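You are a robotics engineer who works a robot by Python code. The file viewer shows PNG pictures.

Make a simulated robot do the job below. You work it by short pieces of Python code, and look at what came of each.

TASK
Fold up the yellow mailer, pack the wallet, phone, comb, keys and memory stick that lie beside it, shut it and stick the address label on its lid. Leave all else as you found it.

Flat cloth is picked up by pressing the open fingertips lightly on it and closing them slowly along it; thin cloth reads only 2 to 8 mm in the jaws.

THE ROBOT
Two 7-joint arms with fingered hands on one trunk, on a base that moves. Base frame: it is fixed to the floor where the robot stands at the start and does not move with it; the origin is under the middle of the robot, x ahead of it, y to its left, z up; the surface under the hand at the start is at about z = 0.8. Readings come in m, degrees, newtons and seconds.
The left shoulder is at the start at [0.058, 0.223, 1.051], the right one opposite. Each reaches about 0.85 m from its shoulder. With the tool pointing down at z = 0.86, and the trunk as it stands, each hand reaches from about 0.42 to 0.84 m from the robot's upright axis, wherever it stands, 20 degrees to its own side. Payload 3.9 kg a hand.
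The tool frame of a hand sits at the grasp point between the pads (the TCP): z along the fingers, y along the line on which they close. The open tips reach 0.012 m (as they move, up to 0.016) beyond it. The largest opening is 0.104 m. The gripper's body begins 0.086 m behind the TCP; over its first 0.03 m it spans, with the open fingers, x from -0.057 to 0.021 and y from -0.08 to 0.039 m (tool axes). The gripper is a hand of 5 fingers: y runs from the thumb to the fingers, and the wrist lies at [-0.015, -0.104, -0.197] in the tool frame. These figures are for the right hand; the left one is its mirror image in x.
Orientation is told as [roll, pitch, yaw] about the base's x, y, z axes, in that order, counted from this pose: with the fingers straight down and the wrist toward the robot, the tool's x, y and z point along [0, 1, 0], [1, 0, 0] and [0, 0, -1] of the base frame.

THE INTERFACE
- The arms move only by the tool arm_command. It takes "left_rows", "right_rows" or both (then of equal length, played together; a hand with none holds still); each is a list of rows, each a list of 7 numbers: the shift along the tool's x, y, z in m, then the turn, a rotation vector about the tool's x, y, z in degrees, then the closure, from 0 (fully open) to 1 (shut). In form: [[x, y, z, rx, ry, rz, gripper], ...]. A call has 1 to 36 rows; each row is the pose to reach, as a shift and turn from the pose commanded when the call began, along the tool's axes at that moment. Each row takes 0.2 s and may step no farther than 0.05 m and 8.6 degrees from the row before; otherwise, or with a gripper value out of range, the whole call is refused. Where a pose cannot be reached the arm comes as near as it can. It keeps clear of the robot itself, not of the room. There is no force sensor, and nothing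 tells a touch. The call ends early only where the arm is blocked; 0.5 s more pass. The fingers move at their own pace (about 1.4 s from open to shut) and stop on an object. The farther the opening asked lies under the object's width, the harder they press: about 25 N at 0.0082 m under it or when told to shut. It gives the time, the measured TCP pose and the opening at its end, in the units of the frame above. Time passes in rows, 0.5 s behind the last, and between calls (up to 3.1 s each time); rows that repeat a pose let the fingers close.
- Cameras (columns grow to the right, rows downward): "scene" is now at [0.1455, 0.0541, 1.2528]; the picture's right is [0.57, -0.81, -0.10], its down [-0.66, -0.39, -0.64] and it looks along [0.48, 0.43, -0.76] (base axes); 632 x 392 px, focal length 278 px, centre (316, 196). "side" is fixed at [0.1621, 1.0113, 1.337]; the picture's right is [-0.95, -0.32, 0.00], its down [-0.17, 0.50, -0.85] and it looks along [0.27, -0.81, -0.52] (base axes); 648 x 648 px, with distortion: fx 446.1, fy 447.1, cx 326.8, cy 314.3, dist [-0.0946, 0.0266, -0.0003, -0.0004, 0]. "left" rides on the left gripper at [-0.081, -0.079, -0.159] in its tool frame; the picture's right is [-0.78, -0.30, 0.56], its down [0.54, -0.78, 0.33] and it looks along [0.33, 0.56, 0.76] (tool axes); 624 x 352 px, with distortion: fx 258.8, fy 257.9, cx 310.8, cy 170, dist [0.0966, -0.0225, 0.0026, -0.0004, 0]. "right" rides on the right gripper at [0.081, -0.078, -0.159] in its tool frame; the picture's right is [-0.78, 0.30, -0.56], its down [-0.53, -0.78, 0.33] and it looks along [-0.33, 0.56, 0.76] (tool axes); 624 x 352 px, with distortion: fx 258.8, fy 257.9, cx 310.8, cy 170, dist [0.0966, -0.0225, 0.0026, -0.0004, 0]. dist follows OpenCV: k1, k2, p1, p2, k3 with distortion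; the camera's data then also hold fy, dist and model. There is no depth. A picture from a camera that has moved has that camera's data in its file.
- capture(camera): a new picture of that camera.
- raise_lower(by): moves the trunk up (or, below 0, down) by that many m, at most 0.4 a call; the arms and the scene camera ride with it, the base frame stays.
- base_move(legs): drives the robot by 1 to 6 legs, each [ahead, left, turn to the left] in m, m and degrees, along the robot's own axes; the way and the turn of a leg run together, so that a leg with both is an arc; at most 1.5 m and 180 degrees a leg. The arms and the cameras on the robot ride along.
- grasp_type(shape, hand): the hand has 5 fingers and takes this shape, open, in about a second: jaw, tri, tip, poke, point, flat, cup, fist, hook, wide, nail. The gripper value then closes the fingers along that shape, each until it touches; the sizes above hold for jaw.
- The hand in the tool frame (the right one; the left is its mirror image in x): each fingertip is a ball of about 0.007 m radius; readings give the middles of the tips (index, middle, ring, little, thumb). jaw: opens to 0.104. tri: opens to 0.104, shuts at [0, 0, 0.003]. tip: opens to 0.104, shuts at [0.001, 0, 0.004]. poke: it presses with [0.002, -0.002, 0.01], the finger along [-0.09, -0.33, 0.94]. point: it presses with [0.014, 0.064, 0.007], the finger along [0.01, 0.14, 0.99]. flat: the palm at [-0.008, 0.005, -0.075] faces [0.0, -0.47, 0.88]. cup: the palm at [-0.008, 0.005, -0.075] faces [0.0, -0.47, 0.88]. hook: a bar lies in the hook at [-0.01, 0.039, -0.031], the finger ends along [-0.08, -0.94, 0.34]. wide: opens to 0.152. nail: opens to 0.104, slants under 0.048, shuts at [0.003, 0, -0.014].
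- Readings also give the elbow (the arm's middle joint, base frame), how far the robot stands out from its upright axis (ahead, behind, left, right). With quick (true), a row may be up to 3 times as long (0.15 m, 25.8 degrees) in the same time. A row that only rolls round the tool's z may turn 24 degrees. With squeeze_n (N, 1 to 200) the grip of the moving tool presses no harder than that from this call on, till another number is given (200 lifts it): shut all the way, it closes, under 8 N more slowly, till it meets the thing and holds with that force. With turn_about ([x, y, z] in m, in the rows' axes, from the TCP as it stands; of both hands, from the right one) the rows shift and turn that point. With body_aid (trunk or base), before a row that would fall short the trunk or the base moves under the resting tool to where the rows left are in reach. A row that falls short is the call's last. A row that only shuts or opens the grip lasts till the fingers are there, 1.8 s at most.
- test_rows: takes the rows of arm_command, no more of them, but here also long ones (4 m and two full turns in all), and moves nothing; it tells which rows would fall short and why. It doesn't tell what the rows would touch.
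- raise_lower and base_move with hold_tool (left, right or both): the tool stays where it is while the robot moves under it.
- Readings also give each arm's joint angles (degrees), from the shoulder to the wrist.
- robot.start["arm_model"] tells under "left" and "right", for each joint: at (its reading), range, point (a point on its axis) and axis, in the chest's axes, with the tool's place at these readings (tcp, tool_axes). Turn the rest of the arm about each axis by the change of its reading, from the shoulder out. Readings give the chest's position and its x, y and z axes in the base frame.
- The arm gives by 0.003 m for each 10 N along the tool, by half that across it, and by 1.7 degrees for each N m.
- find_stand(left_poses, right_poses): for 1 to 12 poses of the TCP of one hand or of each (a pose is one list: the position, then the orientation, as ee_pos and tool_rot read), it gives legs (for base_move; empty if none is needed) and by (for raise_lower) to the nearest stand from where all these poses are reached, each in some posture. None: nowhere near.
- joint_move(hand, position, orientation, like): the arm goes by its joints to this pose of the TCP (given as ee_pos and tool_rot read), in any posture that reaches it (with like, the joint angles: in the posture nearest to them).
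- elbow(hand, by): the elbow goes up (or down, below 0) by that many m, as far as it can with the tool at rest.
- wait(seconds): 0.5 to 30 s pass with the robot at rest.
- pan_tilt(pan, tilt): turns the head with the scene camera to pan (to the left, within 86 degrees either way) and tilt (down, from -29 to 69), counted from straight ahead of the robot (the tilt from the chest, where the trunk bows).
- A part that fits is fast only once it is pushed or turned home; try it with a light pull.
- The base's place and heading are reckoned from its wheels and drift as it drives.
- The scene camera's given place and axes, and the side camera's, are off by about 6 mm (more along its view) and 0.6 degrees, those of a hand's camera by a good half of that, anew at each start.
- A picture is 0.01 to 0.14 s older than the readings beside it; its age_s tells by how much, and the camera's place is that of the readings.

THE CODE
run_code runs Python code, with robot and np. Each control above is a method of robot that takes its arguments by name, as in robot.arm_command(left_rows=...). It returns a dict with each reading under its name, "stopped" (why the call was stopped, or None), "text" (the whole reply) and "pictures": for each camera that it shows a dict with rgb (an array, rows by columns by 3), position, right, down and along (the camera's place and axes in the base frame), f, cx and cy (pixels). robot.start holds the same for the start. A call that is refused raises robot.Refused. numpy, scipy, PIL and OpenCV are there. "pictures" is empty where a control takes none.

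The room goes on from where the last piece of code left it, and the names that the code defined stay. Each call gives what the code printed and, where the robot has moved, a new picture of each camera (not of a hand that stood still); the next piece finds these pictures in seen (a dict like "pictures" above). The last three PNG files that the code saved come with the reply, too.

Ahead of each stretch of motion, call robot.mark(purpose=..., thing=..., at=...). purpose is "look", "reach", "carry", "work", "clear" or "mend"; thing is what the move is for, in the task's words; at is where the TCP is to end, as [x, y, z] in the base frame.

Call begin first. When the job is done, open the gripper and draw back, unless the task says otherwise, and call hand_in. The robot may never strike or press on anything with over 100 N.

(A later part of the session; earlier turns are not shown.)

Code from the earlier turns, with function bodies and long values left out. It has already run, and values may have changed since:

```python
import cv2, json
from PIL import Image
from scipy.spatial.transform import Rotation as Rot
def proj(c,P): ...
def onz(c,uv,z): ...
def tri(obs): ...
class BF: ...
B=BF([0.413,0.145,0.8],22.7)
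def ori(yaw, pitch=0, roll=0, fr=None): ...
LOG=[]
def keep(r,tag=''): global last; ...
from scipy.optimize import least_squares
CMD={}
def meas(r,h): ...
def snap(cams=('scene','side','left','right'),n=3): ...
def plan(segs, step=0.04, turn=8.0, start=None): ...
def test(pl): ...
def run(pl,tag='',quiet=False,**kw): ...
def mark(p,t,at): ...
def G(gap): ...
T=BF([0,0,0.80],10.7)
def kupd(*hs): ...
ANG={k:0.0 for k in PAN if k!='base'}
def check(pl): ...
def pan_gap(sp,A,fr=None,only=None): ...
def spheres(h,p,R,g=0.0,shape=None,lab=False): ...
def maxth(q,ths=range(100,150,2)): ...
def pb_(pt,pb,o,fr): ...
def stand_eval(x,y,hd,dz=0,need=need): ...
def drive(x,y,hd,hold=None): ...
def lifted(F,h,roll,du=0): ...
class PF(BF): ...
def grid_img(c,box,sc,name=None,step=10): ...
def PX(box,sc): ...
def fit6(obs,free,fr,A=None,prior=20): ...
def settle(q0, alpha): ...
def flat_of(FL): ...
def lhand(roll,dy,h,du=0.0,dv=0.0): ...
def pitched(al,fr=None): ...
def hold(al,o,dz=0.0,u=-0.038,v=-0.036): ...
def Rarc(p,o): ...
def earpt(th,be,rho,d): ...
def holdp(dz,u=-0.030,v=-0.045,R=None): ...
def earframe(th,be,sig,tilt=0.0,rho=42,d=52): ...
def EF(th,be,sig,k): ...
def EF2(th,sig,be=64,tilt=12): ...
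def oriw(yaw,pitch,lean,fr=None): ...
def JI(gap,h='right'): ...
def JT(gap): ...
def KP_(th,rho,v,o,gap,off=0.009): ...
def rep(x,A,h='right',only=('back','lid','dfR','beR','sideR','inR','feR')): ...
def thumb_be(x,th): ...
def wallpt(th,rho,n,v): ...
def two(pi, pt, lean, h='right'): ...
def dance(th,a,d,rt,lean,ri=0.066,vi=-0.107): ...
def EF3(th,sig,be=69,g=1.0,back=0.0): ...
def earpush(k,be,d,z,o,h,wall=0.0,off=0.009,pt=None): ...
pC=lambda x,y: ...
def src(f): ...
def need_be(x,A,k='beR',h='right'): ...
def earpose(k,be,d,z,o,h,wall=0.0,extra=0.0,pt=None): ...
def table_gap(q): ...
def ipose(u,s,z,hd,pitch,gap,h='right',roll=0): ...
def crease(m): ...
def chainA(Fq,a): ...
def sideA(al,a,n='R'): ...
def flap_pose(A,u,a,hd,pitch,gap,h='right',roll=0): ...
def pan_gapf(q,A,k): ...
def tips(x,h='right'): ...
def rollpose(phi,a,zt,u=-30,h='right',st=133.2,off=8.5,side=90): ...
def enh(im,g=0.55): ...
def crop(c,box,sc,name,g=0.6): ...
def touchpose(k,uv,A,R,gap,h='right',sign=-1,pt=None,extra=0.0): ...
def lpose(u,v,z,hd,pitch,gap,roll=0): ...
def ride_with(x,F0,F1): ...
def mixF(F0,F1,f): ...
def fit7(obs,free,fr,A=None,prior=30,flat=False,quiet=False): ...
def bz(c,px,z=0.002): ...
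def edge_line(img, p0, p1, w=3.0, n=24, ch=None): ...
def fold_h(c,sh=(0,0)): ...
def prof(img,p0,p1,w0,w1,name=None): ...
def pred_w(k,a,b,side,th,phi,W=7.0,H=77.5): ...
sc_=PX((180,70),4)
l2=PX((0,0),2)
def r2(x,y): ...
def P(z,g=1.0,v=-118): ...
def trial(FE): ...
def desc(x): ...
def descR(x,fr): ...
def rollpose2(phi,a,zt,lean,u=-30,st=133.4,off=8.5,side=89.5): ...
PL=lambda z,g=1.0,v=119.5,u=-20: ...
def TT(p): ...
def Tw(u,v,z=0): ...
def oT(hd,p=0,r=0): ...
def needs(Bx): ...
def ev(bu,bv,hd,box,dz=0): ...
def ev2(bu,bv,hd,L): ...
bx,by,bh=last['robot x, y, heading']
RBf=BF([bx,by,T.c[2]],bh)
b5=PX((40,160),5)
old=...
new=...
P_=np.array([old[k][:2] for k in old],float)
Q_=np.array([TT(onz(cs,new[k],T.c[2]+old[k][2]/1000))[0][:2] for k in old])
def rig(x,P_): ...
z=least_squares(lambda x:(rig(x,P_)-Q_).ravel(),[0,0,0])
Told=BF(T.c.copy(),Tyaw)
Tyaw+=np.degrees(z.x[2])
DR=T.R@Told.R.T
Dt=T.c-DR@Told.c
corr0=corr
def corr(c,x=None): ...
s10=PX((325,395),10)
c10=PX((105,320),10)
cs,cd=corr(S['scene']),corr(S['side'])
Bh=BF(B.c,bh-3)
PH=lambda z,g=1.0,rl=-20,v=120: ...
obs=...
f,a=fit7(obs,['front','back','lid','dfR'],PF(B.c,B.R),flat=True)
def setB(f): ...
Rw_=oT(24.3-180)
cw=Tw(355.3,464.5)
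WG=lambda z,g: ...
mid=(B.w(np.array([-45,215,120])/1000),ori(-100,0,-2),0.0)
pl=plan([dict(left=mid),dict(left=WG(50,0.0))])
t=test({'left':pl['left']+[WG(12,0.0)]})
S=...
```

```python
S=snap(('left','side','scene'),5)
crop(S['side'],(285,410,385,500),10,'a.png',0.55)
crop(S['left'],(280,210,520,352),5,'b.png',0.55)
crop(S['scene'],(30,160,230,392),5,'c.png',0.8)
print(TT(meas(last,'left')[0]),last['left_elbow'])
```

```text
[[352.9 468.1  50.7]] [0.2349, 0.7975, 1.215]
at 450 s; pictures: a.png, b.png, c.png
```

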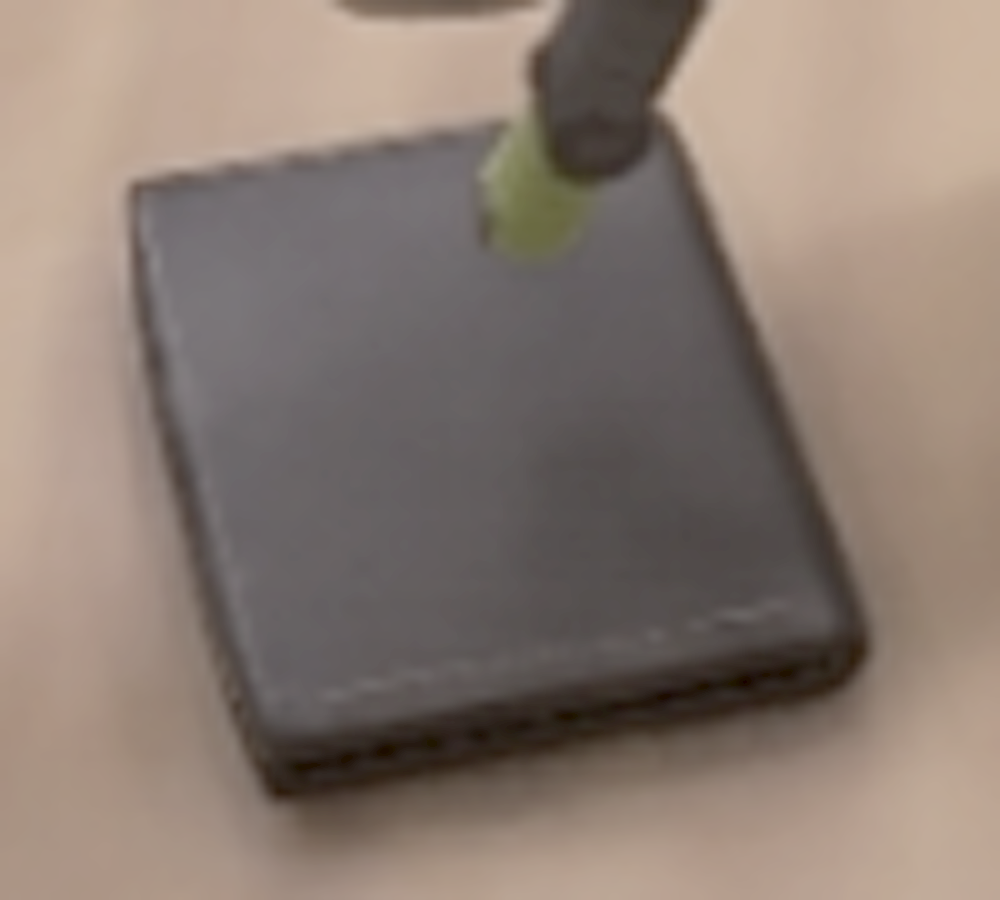

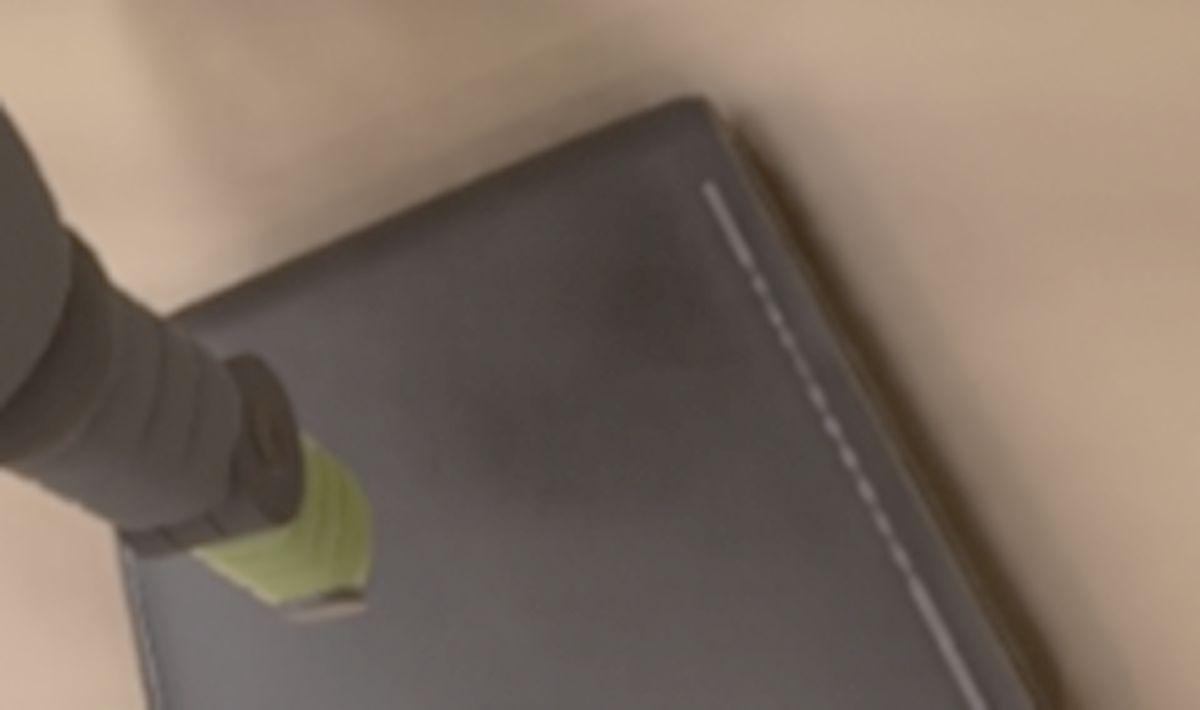

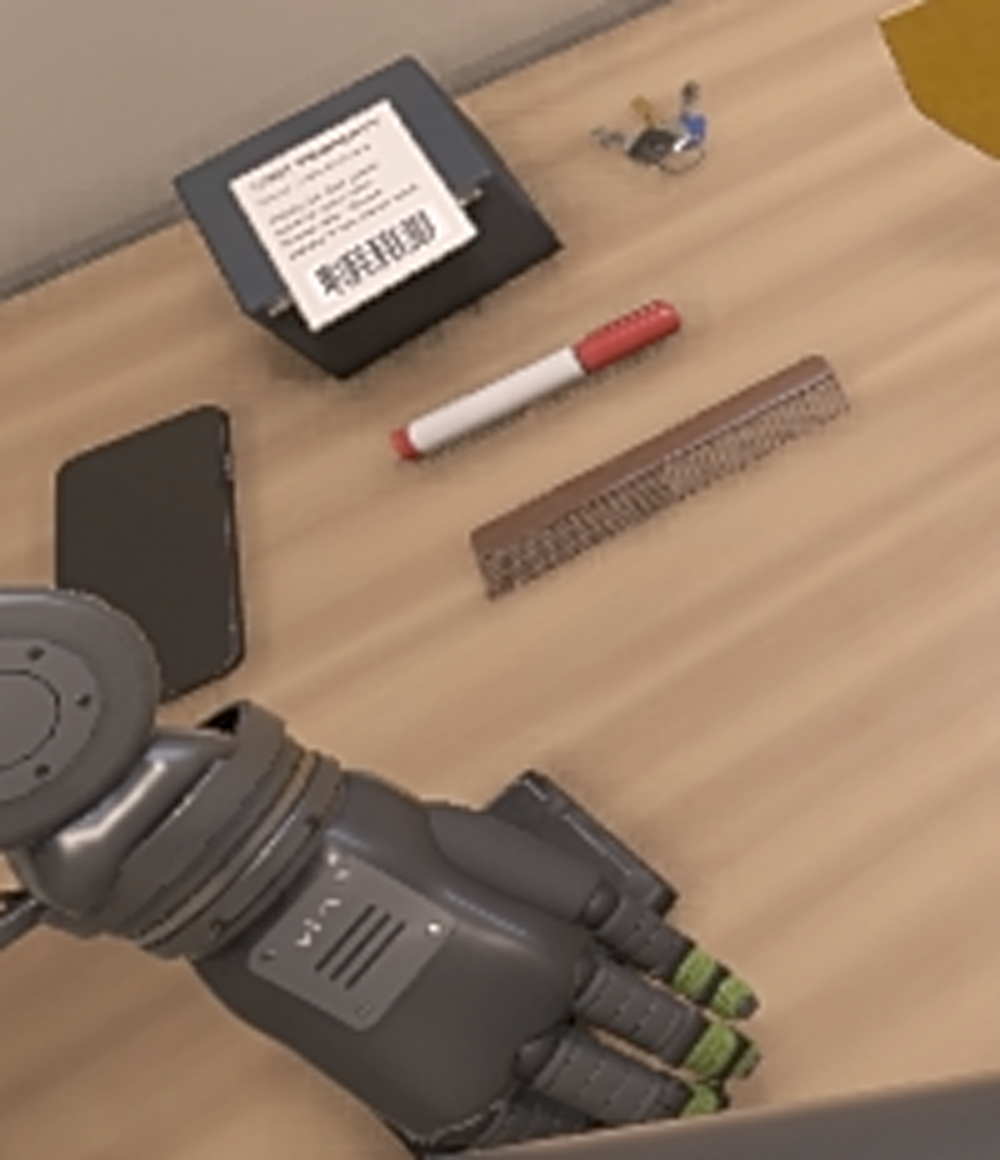

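```python
s10=PX((285,410),10);l5=PX((280,210),5);b5=PX((30,160),5);cs,cd,cl=corr(S['scene']),corr(S['side']),corr(S['left'])
zt=T.c[2]+0.014
W4=TT(onz(cd,[s10(128,183),s10(668,98),s10(872,640),s10(268,772)],zt));print(W4,W4.mean(0))
print('scene',TT(onz(cs,[b5(530,768),b5(680,898)],zt)))
print('left',TT(onz(cl,[l5(705,93),l5(170,314),l5(118,540),l5(148,705),l5(1040,705)],zt)))
p,e=tri([(cl,l5(705,93)),(cd,s10(872,640))]);print(TT(p),e)
for nm,px,z in (('ph BL',(52,462),6),('ph BR',(226,396),6),('ph FR',(247,668),6),('keyhead',(653,146),4),('blue',(693,130),4),('lab FL',(312,331),70),('lab FR',(477,232),70),('lab BR',(387,99),70),('lab BL',(229,182),70),('comb BL',(470,535),2),('comb FL',(492,600),2),('comb FR',(851,409),2),('comb BR',(822,353),2)):
    print(nm,TT(onz(cs,b5(*px),T.c[2]+z/1000)))
```

```text
[[473.9 463.4  14. ]
 [390.9 432.3  14. ]
 [351.3 535.5  14. ]
 [432.8 569.9  14. ]] [412.225 500.275  14.   ]
scene [[477.4 460.2  14. ]
 [390.  426.2  14. ]]
left [[352.1 531.   14. ]
 [383.8 445.   14. ]
 [415.8 437.   14. ]
 [435.2 443.9  14. ]
 [415.1 555.5  14. ]]
[[351.  529.5   6.7]] [0.0002, 0.0002]
ph BL [[766.6 608.7   6. ]]
ph BR [[755.  533.2   6. ]]
ph FR [[601.1 552.5   6. ]]
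keyhead [[784.8 307.    4. ]]
blue [[782.5 284.5   4. ]]
lab FL [[706.3 464.2  70. ]]
lab FR [[717.6 386.7  70. ]]
lab BR [[832.2 401.2  70. ]]
lab BL [[823.1 478.4  70. ]]
comb BL [[608.7 456.1   2. ]]
comb FL [[570.  456.7   2. ]]
comb FR [[562.5 283.    2. ]]
comb BR [[601.6 282.2   2. ]]
at 450 s; pictures: none, as the robot has not moved
```

```python
kupd('left')
Rw_=oT(20.8-180);cw=Tw(412.6,497.3)
WG=lambda z,g:(cw+[0,0,z/1000]-Rw_@[0.003,0,0],Rw_,g)
pl=plan([dict(left=WG(42,0.0),n=3),dict(left=WG(30,0.0),n=1),dict(left=WG(12.5,0.0),n=3)])
t=test(pl)
if 'short' not in t['text']:
    mark('mend','wallet',WG(12,0)[0]);r=run(pl)
    p,_=meas(r,'left')
    if not r['stopped'] and abs(p[2]-CMD['left'][0][2])<0.003:
        mark('reach','wallet',WG(12,0)[0])
        r=run(plan([dict(left=WG(12.5,1.0),n=1)]),squeeze_n=15);print(r['left_fingertips'])
    S=snap(('left','side'),3)
    crop(S['left'],(150,60,480,352),3,'a.png',0.6)
    crop(S['side'],(265,390,395,510),8,'b.png',0.55)
```

```text
TEST 7 every row is in reach
left fingertips at the last pose, as now bent (base frame): [[0.257, 0.545, 0.809], [0.264, 0.529, 0.808], [0.272, 0.515, 0.812], [0.285, 0.506, 0.83], [0.358, 0.601, 0.81]]
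t 451.6 rows 7
  left box [-208.8  383.    11.7] err mm [-0.2  0.2 -0.8] rot err 0.4 gap 0.1008 q [12.6, 81.0, -54.2, 110.0, 104.3, -66.8, -117.3]
  right box [ -71.3 -285.7  135.9] err mm [0.4 3.8 0.9] rot err 0.2 gap 0.0732 q [94.9, 84.2, -117.9, 115.7, 109.2, -40.4, -49.6]
t 452.5 rows 1
  left box [-208.9  382.9   11.7] err mm [-0.3  0.1 -0.8] rot err 0.5 gap 0.0905 q [12.6, 81.0, -54.2, 110.0, 104.3, -66.8, -117.3]
  right box [ -71.3 -285.7  135.9] err mm [0.4 3.8 0.9] rot err 0.2 gap 0.0732 q [94.9, 84.2, -117.9, 115.7, 109.2, -40.4, -49.6]
[[-0.0056, 0.0559, 0.0038], [0.0107, 0.0483, 0.0034], [0.027, 0.0491, 0.0001], [0.0424, 0.0456, -0.0138], [-0.0002, -0.0591, 0.0023]]
at 452 s; pictures: scene, left, side, a.png, b.png
```

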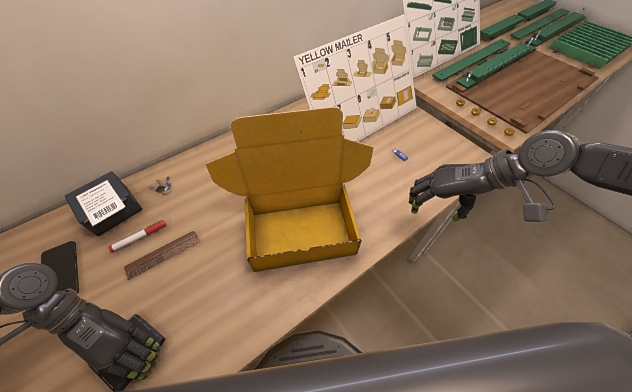

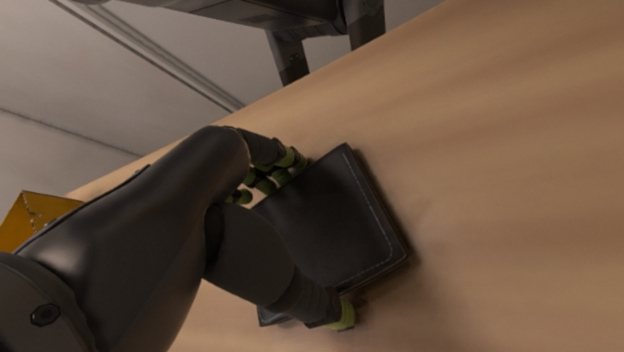

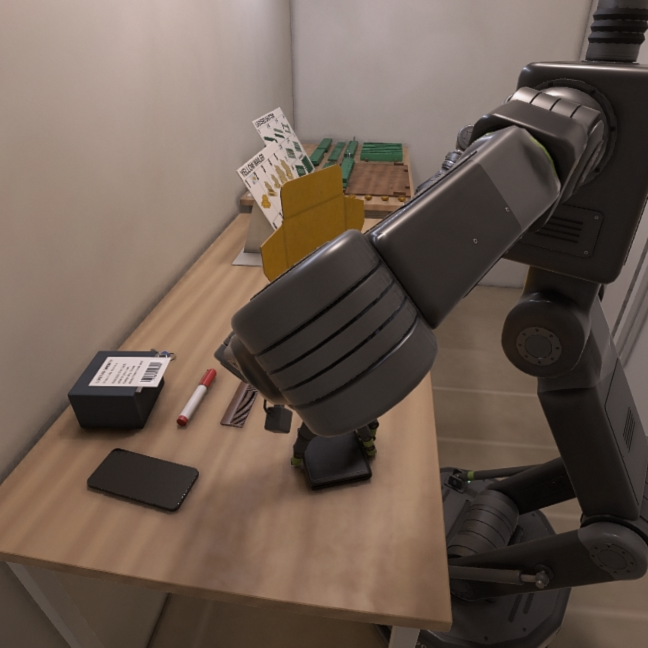

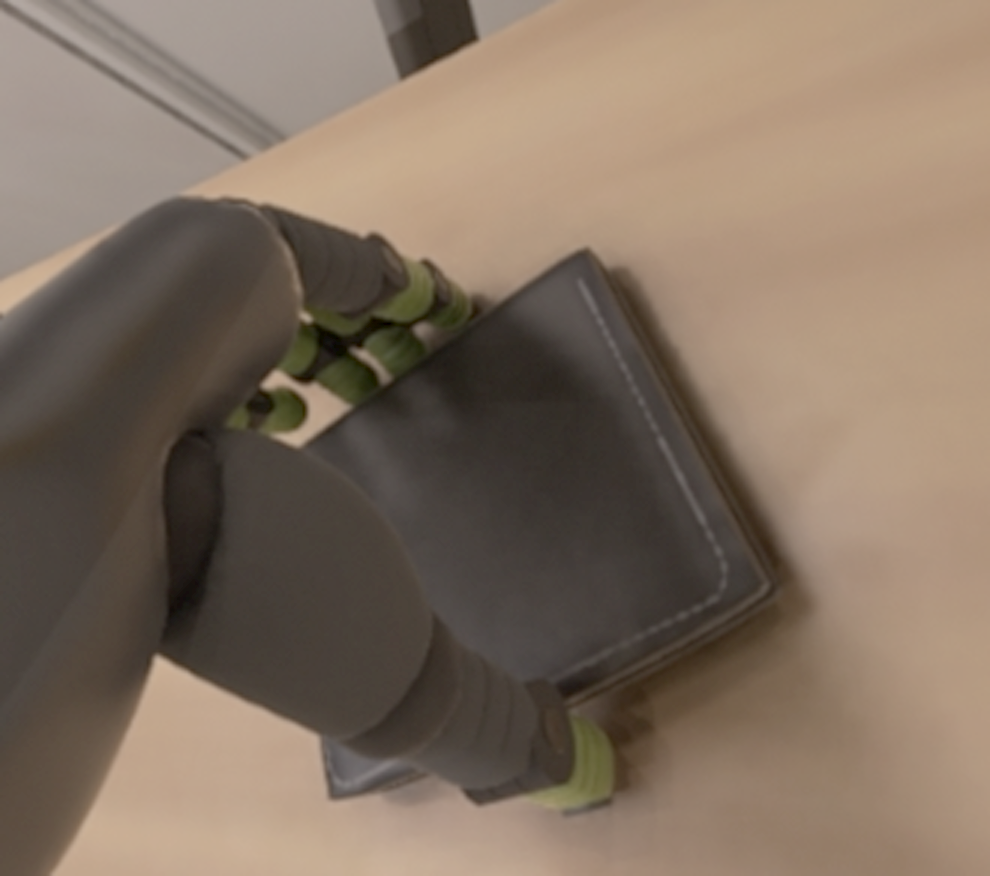

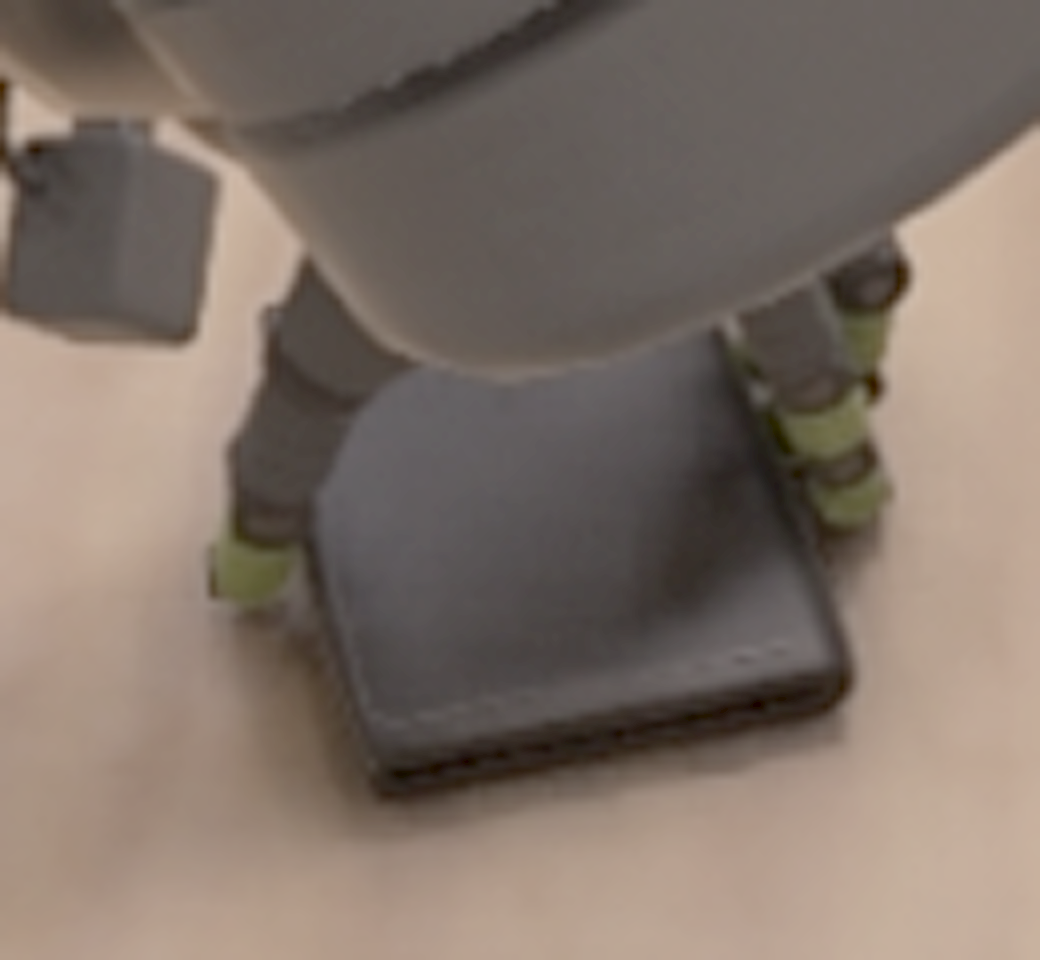

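```python
r=run(plan([dict(left=WG(16.5,1.0),n=2),dict(left=WG(16.5,1.0),n=2)]),squeeze_n=20);print(r['left_fingertips'])
S=snap(('left','side'),3)
crop(S['left'],(150,60,480,352),3,'a.png',0.6)
crop(S['side'],(265,390,395,510),8,'b.png',0.55)
```

```text
t 453.6 rows 4
  left box [-209.   382.8   15.2] err mm [-0.4 -0.  -1.3] rot err 0.4 gap 0.0894 q [12.7, 81.4, -54.0, 110.5, 104.5, -66.9, -117.1]
  right box [ -71.3 -285.7  135.9] err mm [0.4 3.8 0.9] rot err 0.2 gap 0.0732 q [94.9, 84.2, -117.9, 115.7, 109.2, -40.4, -49.6]
[[-0.0053, 0.0494, 0.0054], [0.0107, 0.0483, 0.0034], [0.0271, 0.0473, 0.0016], [0.0429, 0.0471, -0.0138], [-0.0011, -0.051, 0.0048]]
at 454 s; pictures: scene, left, side, a.png, b.png
```

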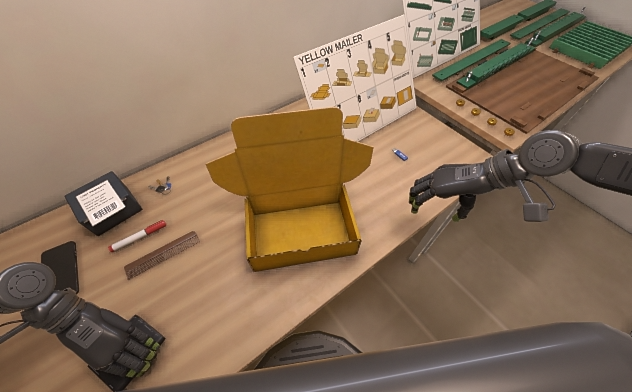

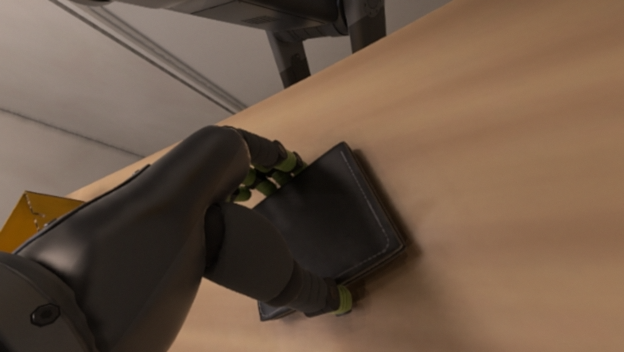

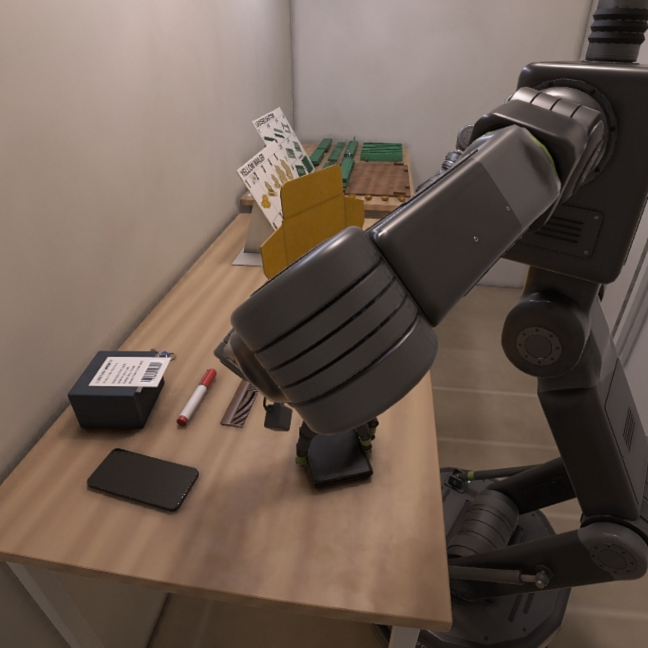

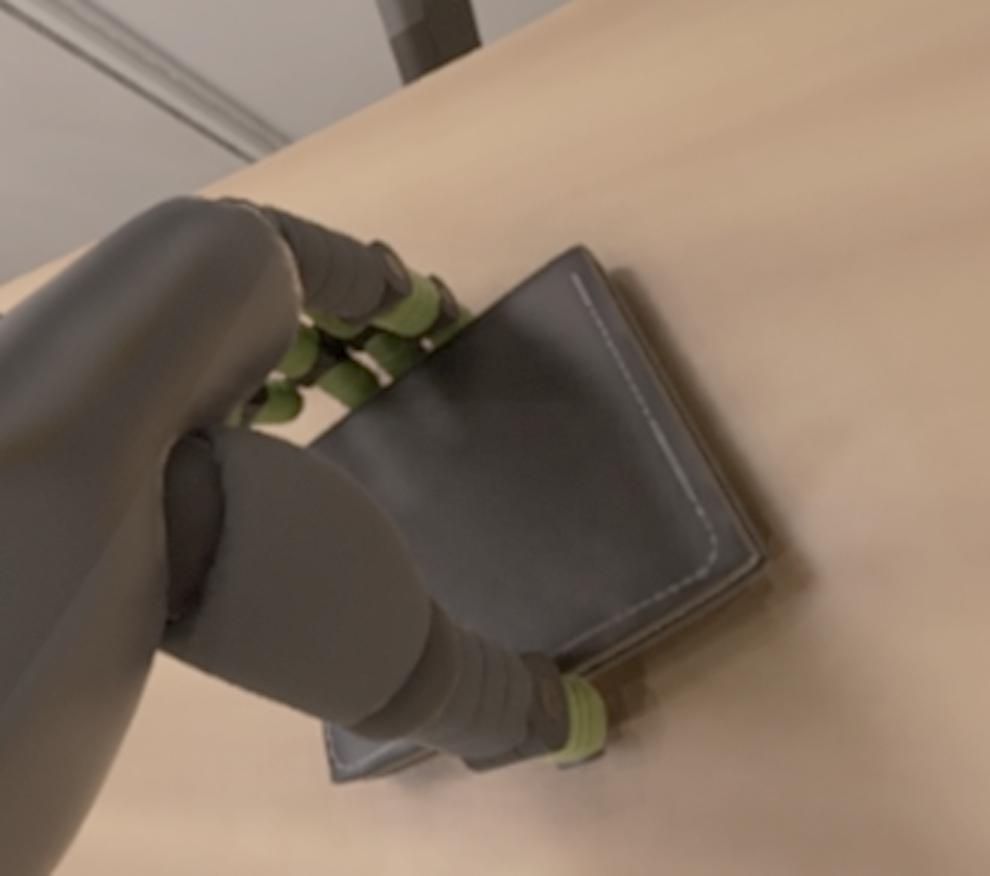

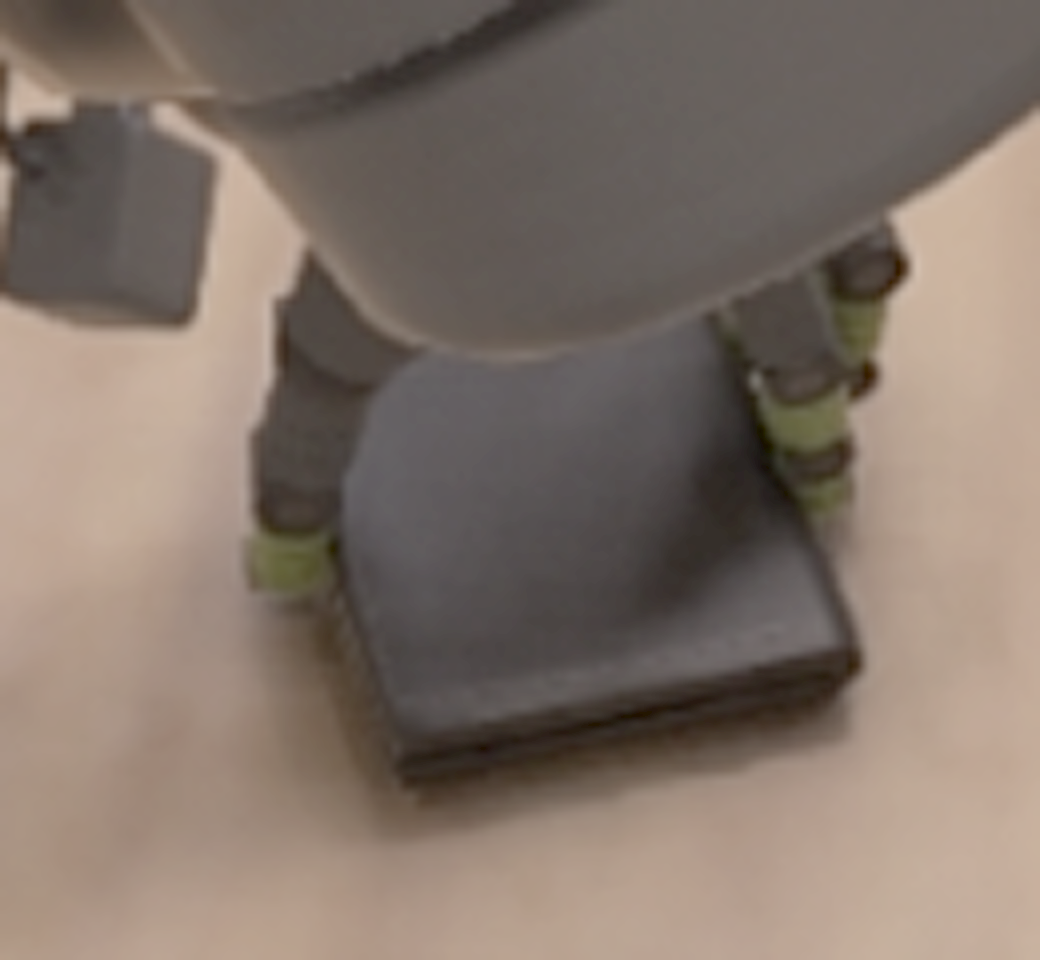

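```python
Rp_=ori(-90,0,0)
WP=lambda z,g=1.0,u=6,v=34:(B.w(np.array([u,v,z])/1000)-Rp_@[0.003,0,0],Rp_,g)
up=(cw+[0,0,0.075]+B.R@[0.01,-0.02,0],Rw_,1.0)
m1=(B.w(np.array([-110,240,122])/1000),ori(-112,0,0),1.0)
m2=(B.w(np.array([-20,90,120])/1000),ori(-94,0,0),1.0)
pl=plan([dict(left=up),dict(left=m1),dict(left=m2),dict(left=WP(108)),dict(left=WP(45),step=0.03),dict(left=WP(17),n=3)])
def held_gap(x,pts,only):
    q=np.c_[pts@x[1].T+x[0],np.zeros(len(pts))];g=pan_gap(q,ANG,only=only);return min(v[0] for v in g.values())
wp=np.array([[0.003+a_,b_,c_] for a_ in np.linspace(-0.056,0.056,9) for b_ in np.linspace(-0.045,0.045,7) for c_ in (0.0117,-0.007)])
WALLS=['front','back','lid','tuck','dfL','dfR','inL','inR','stripL','stripR','sideL','sideR']
print([(held_gap(x,wp,WALLS),min(v[0] for v in pan_gap(spheres('left',x[0],x[1],0.1),ANG,only=WALLS).values())) for x in pl['left']])
t=test(pl)
if 'short' not in t['text']:
    mark('carry','wallet',WP(17)[0]);r=run(pl);print(r['left_fingertips'])
    S=snap(('left','scene'),3)
    crop(S['scene'],(180,70,480,350),3,'a.png',0.8)
for tag,r_ in LOG:
    if 'left_fingertips' in r_ and r_.get('left_shape')=='jaw' and 0.03<r_['left_finger_gap']<0.1: print(r_['left_finger_gap'],np.round(np.array(r_['left_fingertips'])[[0,1,2,4],1:]*1000,1).tolist())
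```

```text
[(206, 211), (193, 200), (154, 160), (117, 123), (83, 91), (60, 66), (39, 41), (29, 30), (29, 32), (29, 40), (28, 35), (24, 24), (25, 30), (23, 20), (21, 19), (19, 19), (18, 19), (17, 19), (17, 19)]
TEST 19 every row is in reach
left fingertips at the last pose, as now bent (base frame): [[0.404, 0.132, 0.812], [0.42, 0.129, 0.813], [0.436, 0.126, 0.816], [0.452, 0.122, 0.831], [0.435, 0.228, 0.813]]
t 457.9 rows 19
  left box [ 2.5 32.1 16.6] err mm [-0.5 -1.9 -0.4] rot err 0.1 gap 0.0906 q [39.5, 25.4, -60.6, 89.9, 69.2, -61.7, -41.5]
  right box [ -71.6 -286.1  134.7] err mm [ 0.2  3.5 -0.3] rot err 0.2 gap 0.0732 q [94.9, 84.2, -117.9, 115.7, 109.1, -40.3, -49.5]
[[-0.0058, 0.0485, 0.0065], [0.0113, 0.0471, 0.0039], [0.0275, 0.0468, 0.001], [0.0429, 0.0471, -0.0138], [-0.0011, -0.0518, 0.004]]
0.0563 [[40.9, 2.9], [36.7, 3.5], [36.1, 0.5], [-36.2, 3.1]]
0.0674 [[39.6, 3.5], [39.1, 3.3], [42.9, 0.0], [-43.8, 2.8]]
0.0716 [[44.7, 3.4], [43.2, 2.7], [42.9, 0.0], [-43.8, 2.8]]
0.0975 [[57.1, 3.3], [57.7, 3.2], [57.4, 0.7], [-58.2, 1.5]]
0.0963 [[57.1, 3.3], [54.9, 4.0], [57.4, 0.7], [-58.2, 1.5]]
0.0974 [[57.1, 3.3], [57.6, 3.1], [57.4, 0.7], [-58.2, 1.5]]
0.099 [[57.1, 3.3], [54.1, 3.0], [57.4, 0.7], [-58.2, 1.5]]
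0.0997 [[57.1, 3.3], [56.6, 3.5], [57.4, 0.7], [-58.2, 1.5]]
0.0997 [[57.1, 3.3], [56.6, 3.5], [57.4, 0.7], [-58.2, 1.5]]
0.0801 [[46.9, 3.6], [47.4, 3.5], [46.5, -0.3], [-48.0, 3.1]]
0.0801 [[46.9, 3.6], [47.4, 3.5], [46.5, -0.3], [-48.0, 3.1]]
0.0797 [[46.4, 4.2], [47.4, 3.5], [46.8, 1.3], [-48.0, 3.1]]
0.0974 [[56.6, 2.6], [58.0, 3.1], [57.8, 0.2], [-59.7, 1.9]]
0.0665 [[40.4, 4.2], [39.2, 4.3], [40.4, -0.1], [-39.9, 2.9]]
0.039 [[25.4, 3.9], [26.4, 3.5], [25.8, 0.3], [-25.0, 2.0]]
0.0959 [[56.0, 3.5], [57.3, 3.3], [57.4, 0.2], [-57.1, 2.0]]
0.0905 [[55.9, 3.8], [48.3, 3.4], [49.1, 0.1], [-59.1, 2.3]]
0.0894 [[49.4, 5.4], [48.3, 3.4], [47.3, 1.6], [-51.0, 4.8]]
0.0906 [[48.5, 6.5], [47.1, 3.9], [46.8, 1.0], [-51.8, 4.0]]
at 458 s; pictures: scene, left, side, a.png
```

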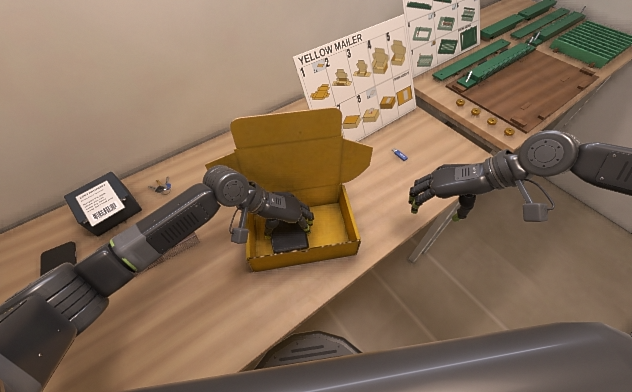

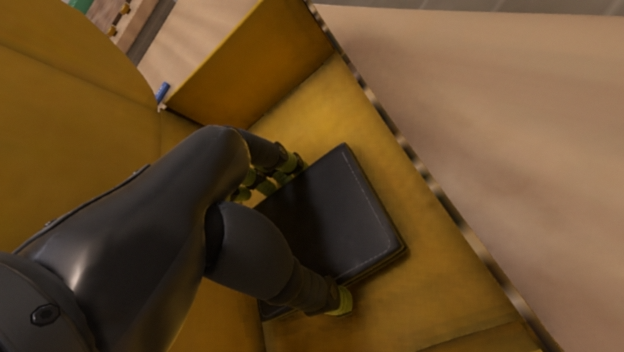

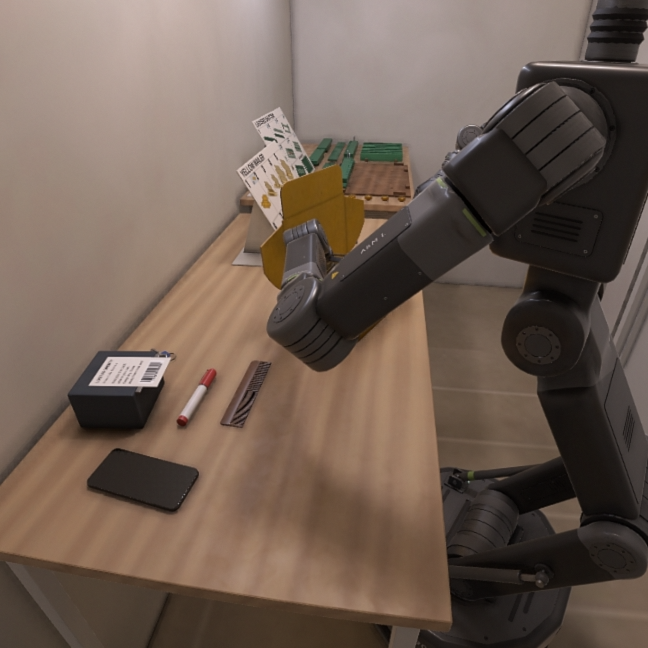

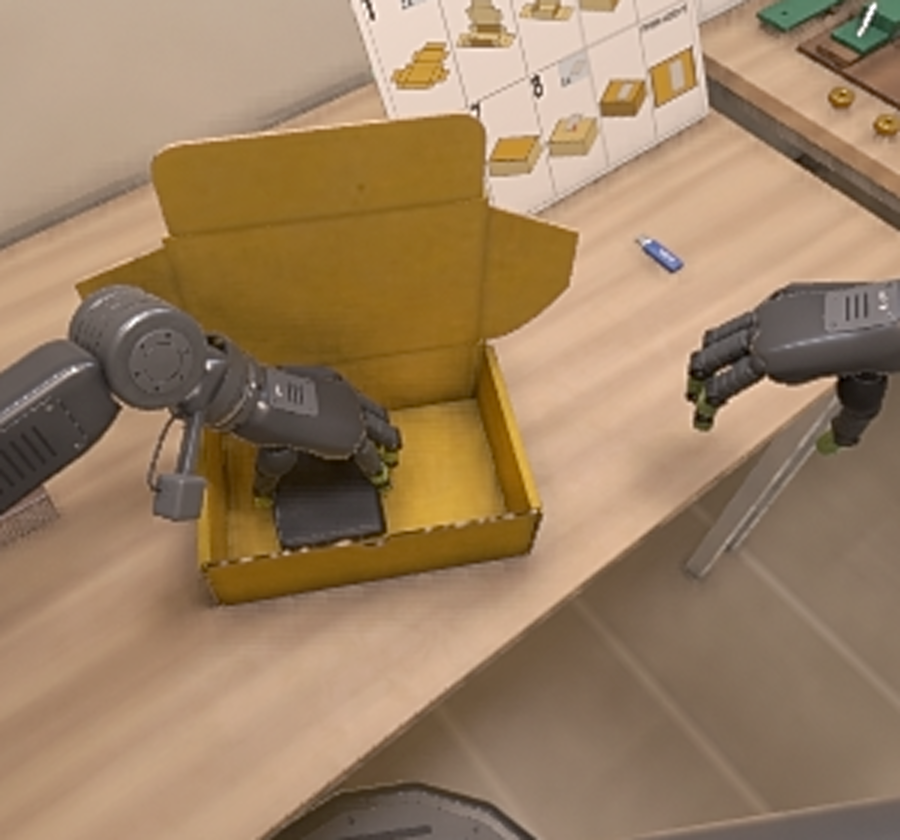

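```python
Sx=snap(('side',),6);cd=corr(Sx['side'])
def rect_fit(c,box,thr,z):
    im=c['rgb'][box[1]:box[3],box[0]:box[2]].astype(np.float32).mean(2);sc=8
    big_=cv2.resize(im,None,fx=sc,fy=sc,interpolation=cv2.INTER_CUBIC);m=(big_<thr).astype(np.uint8)
    cn=max(cv2.findContours(m,cv2.RETR_EXTERNAL,cv2.CHAIN_APPROX_NONE)[0],key=cv2.contourArea)[:,0,:]
    px=np.c_[box[0]+(cn[:,0]+0.5)/sc-0.5,box[1]+(cn[:,1]+0.5)/sc-0.5];q=T.b(onz(c,px,T.c[2]+z/1000))[:,:2]*1000
    return cv2.minAreaRect(q.astype(np.float32)),q
g_=cd['rgb'].astype(float).mean(2);print(g_[480,140],g_[440,170])
print(rect_fit(cd,(80,440,206,518),(g_[480,140]+g_[440,170])/2,4.5)[0])
Rh_=oT(-97.4);cp=Tw(684.5,580)
PG=lambda z,g:(cp+[0,0,z/1000]-Rh_@[0.003,0,0],Rh_,g)
pl0=plan([dict(left=WP(17,0.0),n=1)])
pl=plan([dict(left=WP(60,0.0),n=2),dict(left=WP(112,0.0,u=-5,v=50)),dict(left=(B.w(np.array([-15,250,125])/1000),ori(-84,0,0),0.1)),dict(left=(Tw(600,520,105),oT(-100),G(0.084))),dict(left=PG(50,G(0.084)))],start={'left':pl0['left'][-1],'right':CMD['right']})
print([min(v[0] for v in pan_gap(spheres('left',*x),ANG,only=WALLS).values()) for x in pl['left']])
t=test({'left':pl['left']+[PG(12,0.2)]})
```

```text
39.666666666666664 122.66666666666667
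((678.5401611328125, 589.6611938476562), (82.63856506347656, 158.53347778320312), 82.70612335205078)
[14, 14, 7, 22, 28, 47, 34, 29, 45, 49, 74, 109, 147, 187, 227, 268, 294, 319, 346]
TEST 20 every row is in reach
left fingertips at the last pose, as now bent (base frame): [[0.554, 0.653, 0.806], [0.571, 0.656, 0.808], [0.588, 0.657, 0.811], [0.603, 0.658, 0.826], [0.552, 0.754, 0.808]]
at 458 s; pictures: scene, side
```

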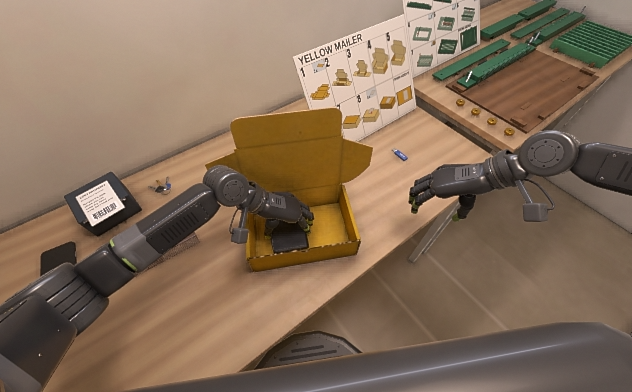

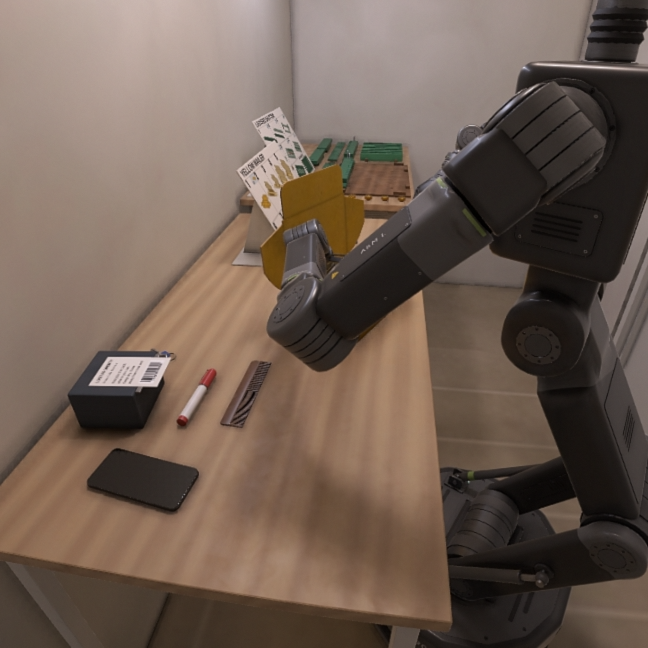

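```python
cp=Tw(683,583)
mark('clear','wallet',WP(112)[0]);run(pl0,quiet=True)
pl=plan([dict(left=WP(105,0.0,u=0,v=37),n=3),dict(left=WP(120,0.0,u=-6,v=75),n=1),dict(left=(B.w(np.array([-15,250,125])/1000),ori(-84,0,0),0.1)),dict(left=(Tw(600,520,105),oT(-100),G(0.086))),dict(left=PG(45,G(0.086)))])
print([min(v[0] for v in pan_gap(spheres('left',*x),ANG,only=WALLS).values()) for x in pl['left']])
mark('reach','phone',PG(12,0)[0]);r=run(pl);print(r['left_fingertips'])
S=snap(('left','side','scene'),4)
crop(S['left'],(130,40,530,352),3,'a.png',0.6)
```

```text
[13, 12, 22, 22, 31, 48, 40, 32, 46, 49, 74, 109, 147, 186, 227, 267, 294, 321, 349]
t 468.7 rows 19
  left box [ -4.7 578.4  44. ] err mm [ 0.6  1.5 -1. ] rot err 0.2 gap 0.0891 q [29.6, 68.0, -39.6, 51.4, 117.8, -77.1, -103.5]
  right box [ -72.3 -285.5  135.8] err mm [-0.6  4.   0.8] rot err 0.2 gap 0.0732 q [95.1, 84.4, -117.8, 115.8, 109.1, -40.6, -49.4]
[[-0.0067, 0.0495, 0.0035], [0.0105, 0.0505, 0.0043], [0.0278, 0.0512, 0.0004], [0.0432, 0.0506, -0.0161], [0.0006, -0.0501, 0.0042]]
at 469 s; pictures: scene, left, side, a.png
```

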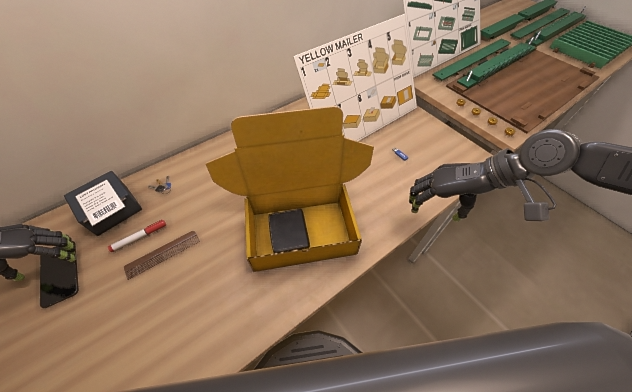

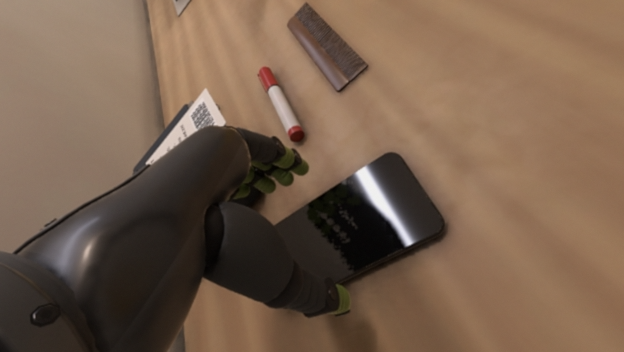

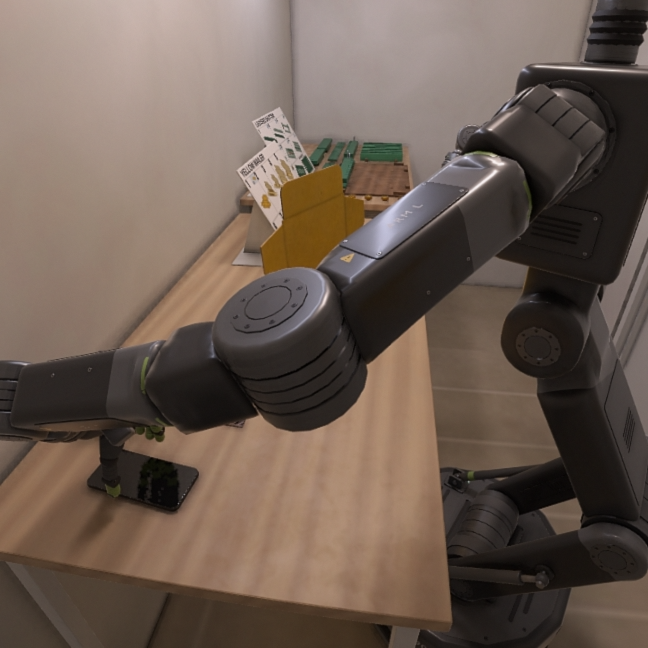

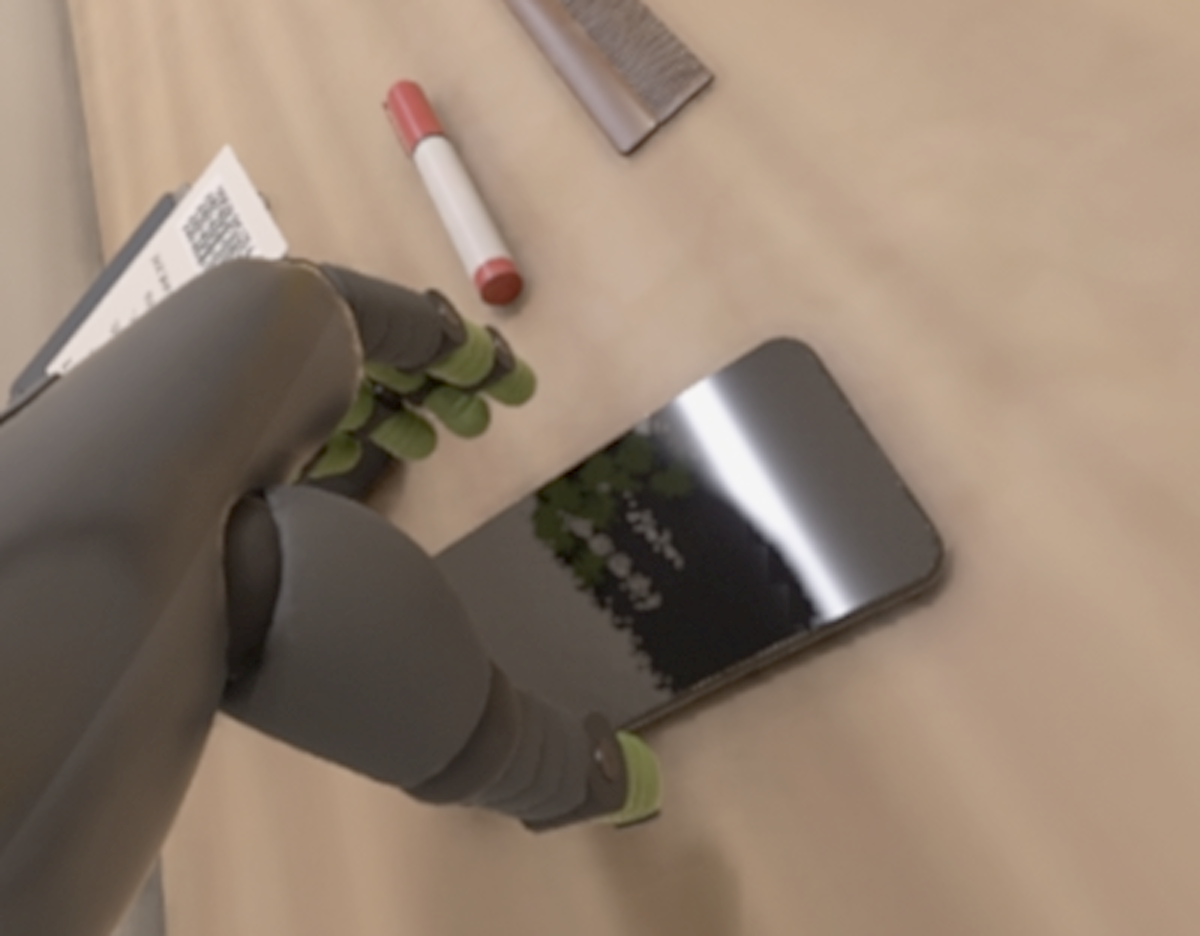

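```python
l3=PX((130,40),3);S_ph=S;r_ph=last
p,R=meas(last,'left');ft=np.array(last['left_fingertips'])@R.T+p
for nm,c in (('raw',S['left']),('corr',corr(S['left']))):
    uv=proj(c,ft);print(nm,np.round((uv-np.array([130,40])+0.5)*3-0.5).tolist())
    for k,pts,z in (('far edge',[(440,553),(600,450),(760,346)],8),('near top edge',[(630,722),(780,643),(915,578)],8),('near bottom',[(650,730),(790,660),(915,595)],1),('end',[(820,360),(935,530)],8)):
        w=onz(c,[l3(*q) for q in pts],T.c[2]+z/1000);print('  ',k,np.round((w-p)@R*1000,1)[:,:2].tolist())
    print('  comb',TT(onz(c,[l3(624,153),l3(714,78)],T.c[2]+0.002)),'label',TT(onz(c,[l3(228,144),l3(289,247)],T.c[2]+0.070)))
crop(S['left'],(330,215,460,300),9,'a.png',0.5)
```

```text
raw [[530.0, 377.0], [485.0, 407.0], [432.0, 433.0], [353.0, 446.0], [643.0, 764.0]]
   far edge [[61.2, 36.3], [-5.0, 36.3], [-60.8, 36.9]]
   near top edge [[16.0, -35.4], [-28.5, -34.2], [-62.5, -34.0]]
   near bottom [[14.8, -37.7], [-27.0, -37.1], [-59.9, -35.8]]
   end [[-71.8, 23.6], [-71.6, -26.8]]
  comb [[609.4 455.1   2. ]
 [571.8 459.1   2. ]] label [[718.9 373.6  70. ]
 [708.5 452.2  70. ]]
corr [[523.0, 393.0], [477.0, 424.0], [422.0, 450.0], [341.0, 465.0], [638.0, 801.0]]
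   far edge [[56.5, 40.7], [-8.5, 40.3], [-63.2, 40.6]]
   near top edge [[12.3, -29.9], [-31.3, -29.0], [-64.6, -28.9]]
   near bottom [[11.2, -32.1], [-29.8, -31.7], [-62.0, -30.5]]
   end [[-73.9, 27.6], [-73.6, -21.9]]
  comb [[606.4 453.4   2. ]
 [569.4 457.5   2. ]] label [[712.7 375.1  70. ]
 [702.7 452.1  70. ]]
at 469 s; pictures: a.png
```

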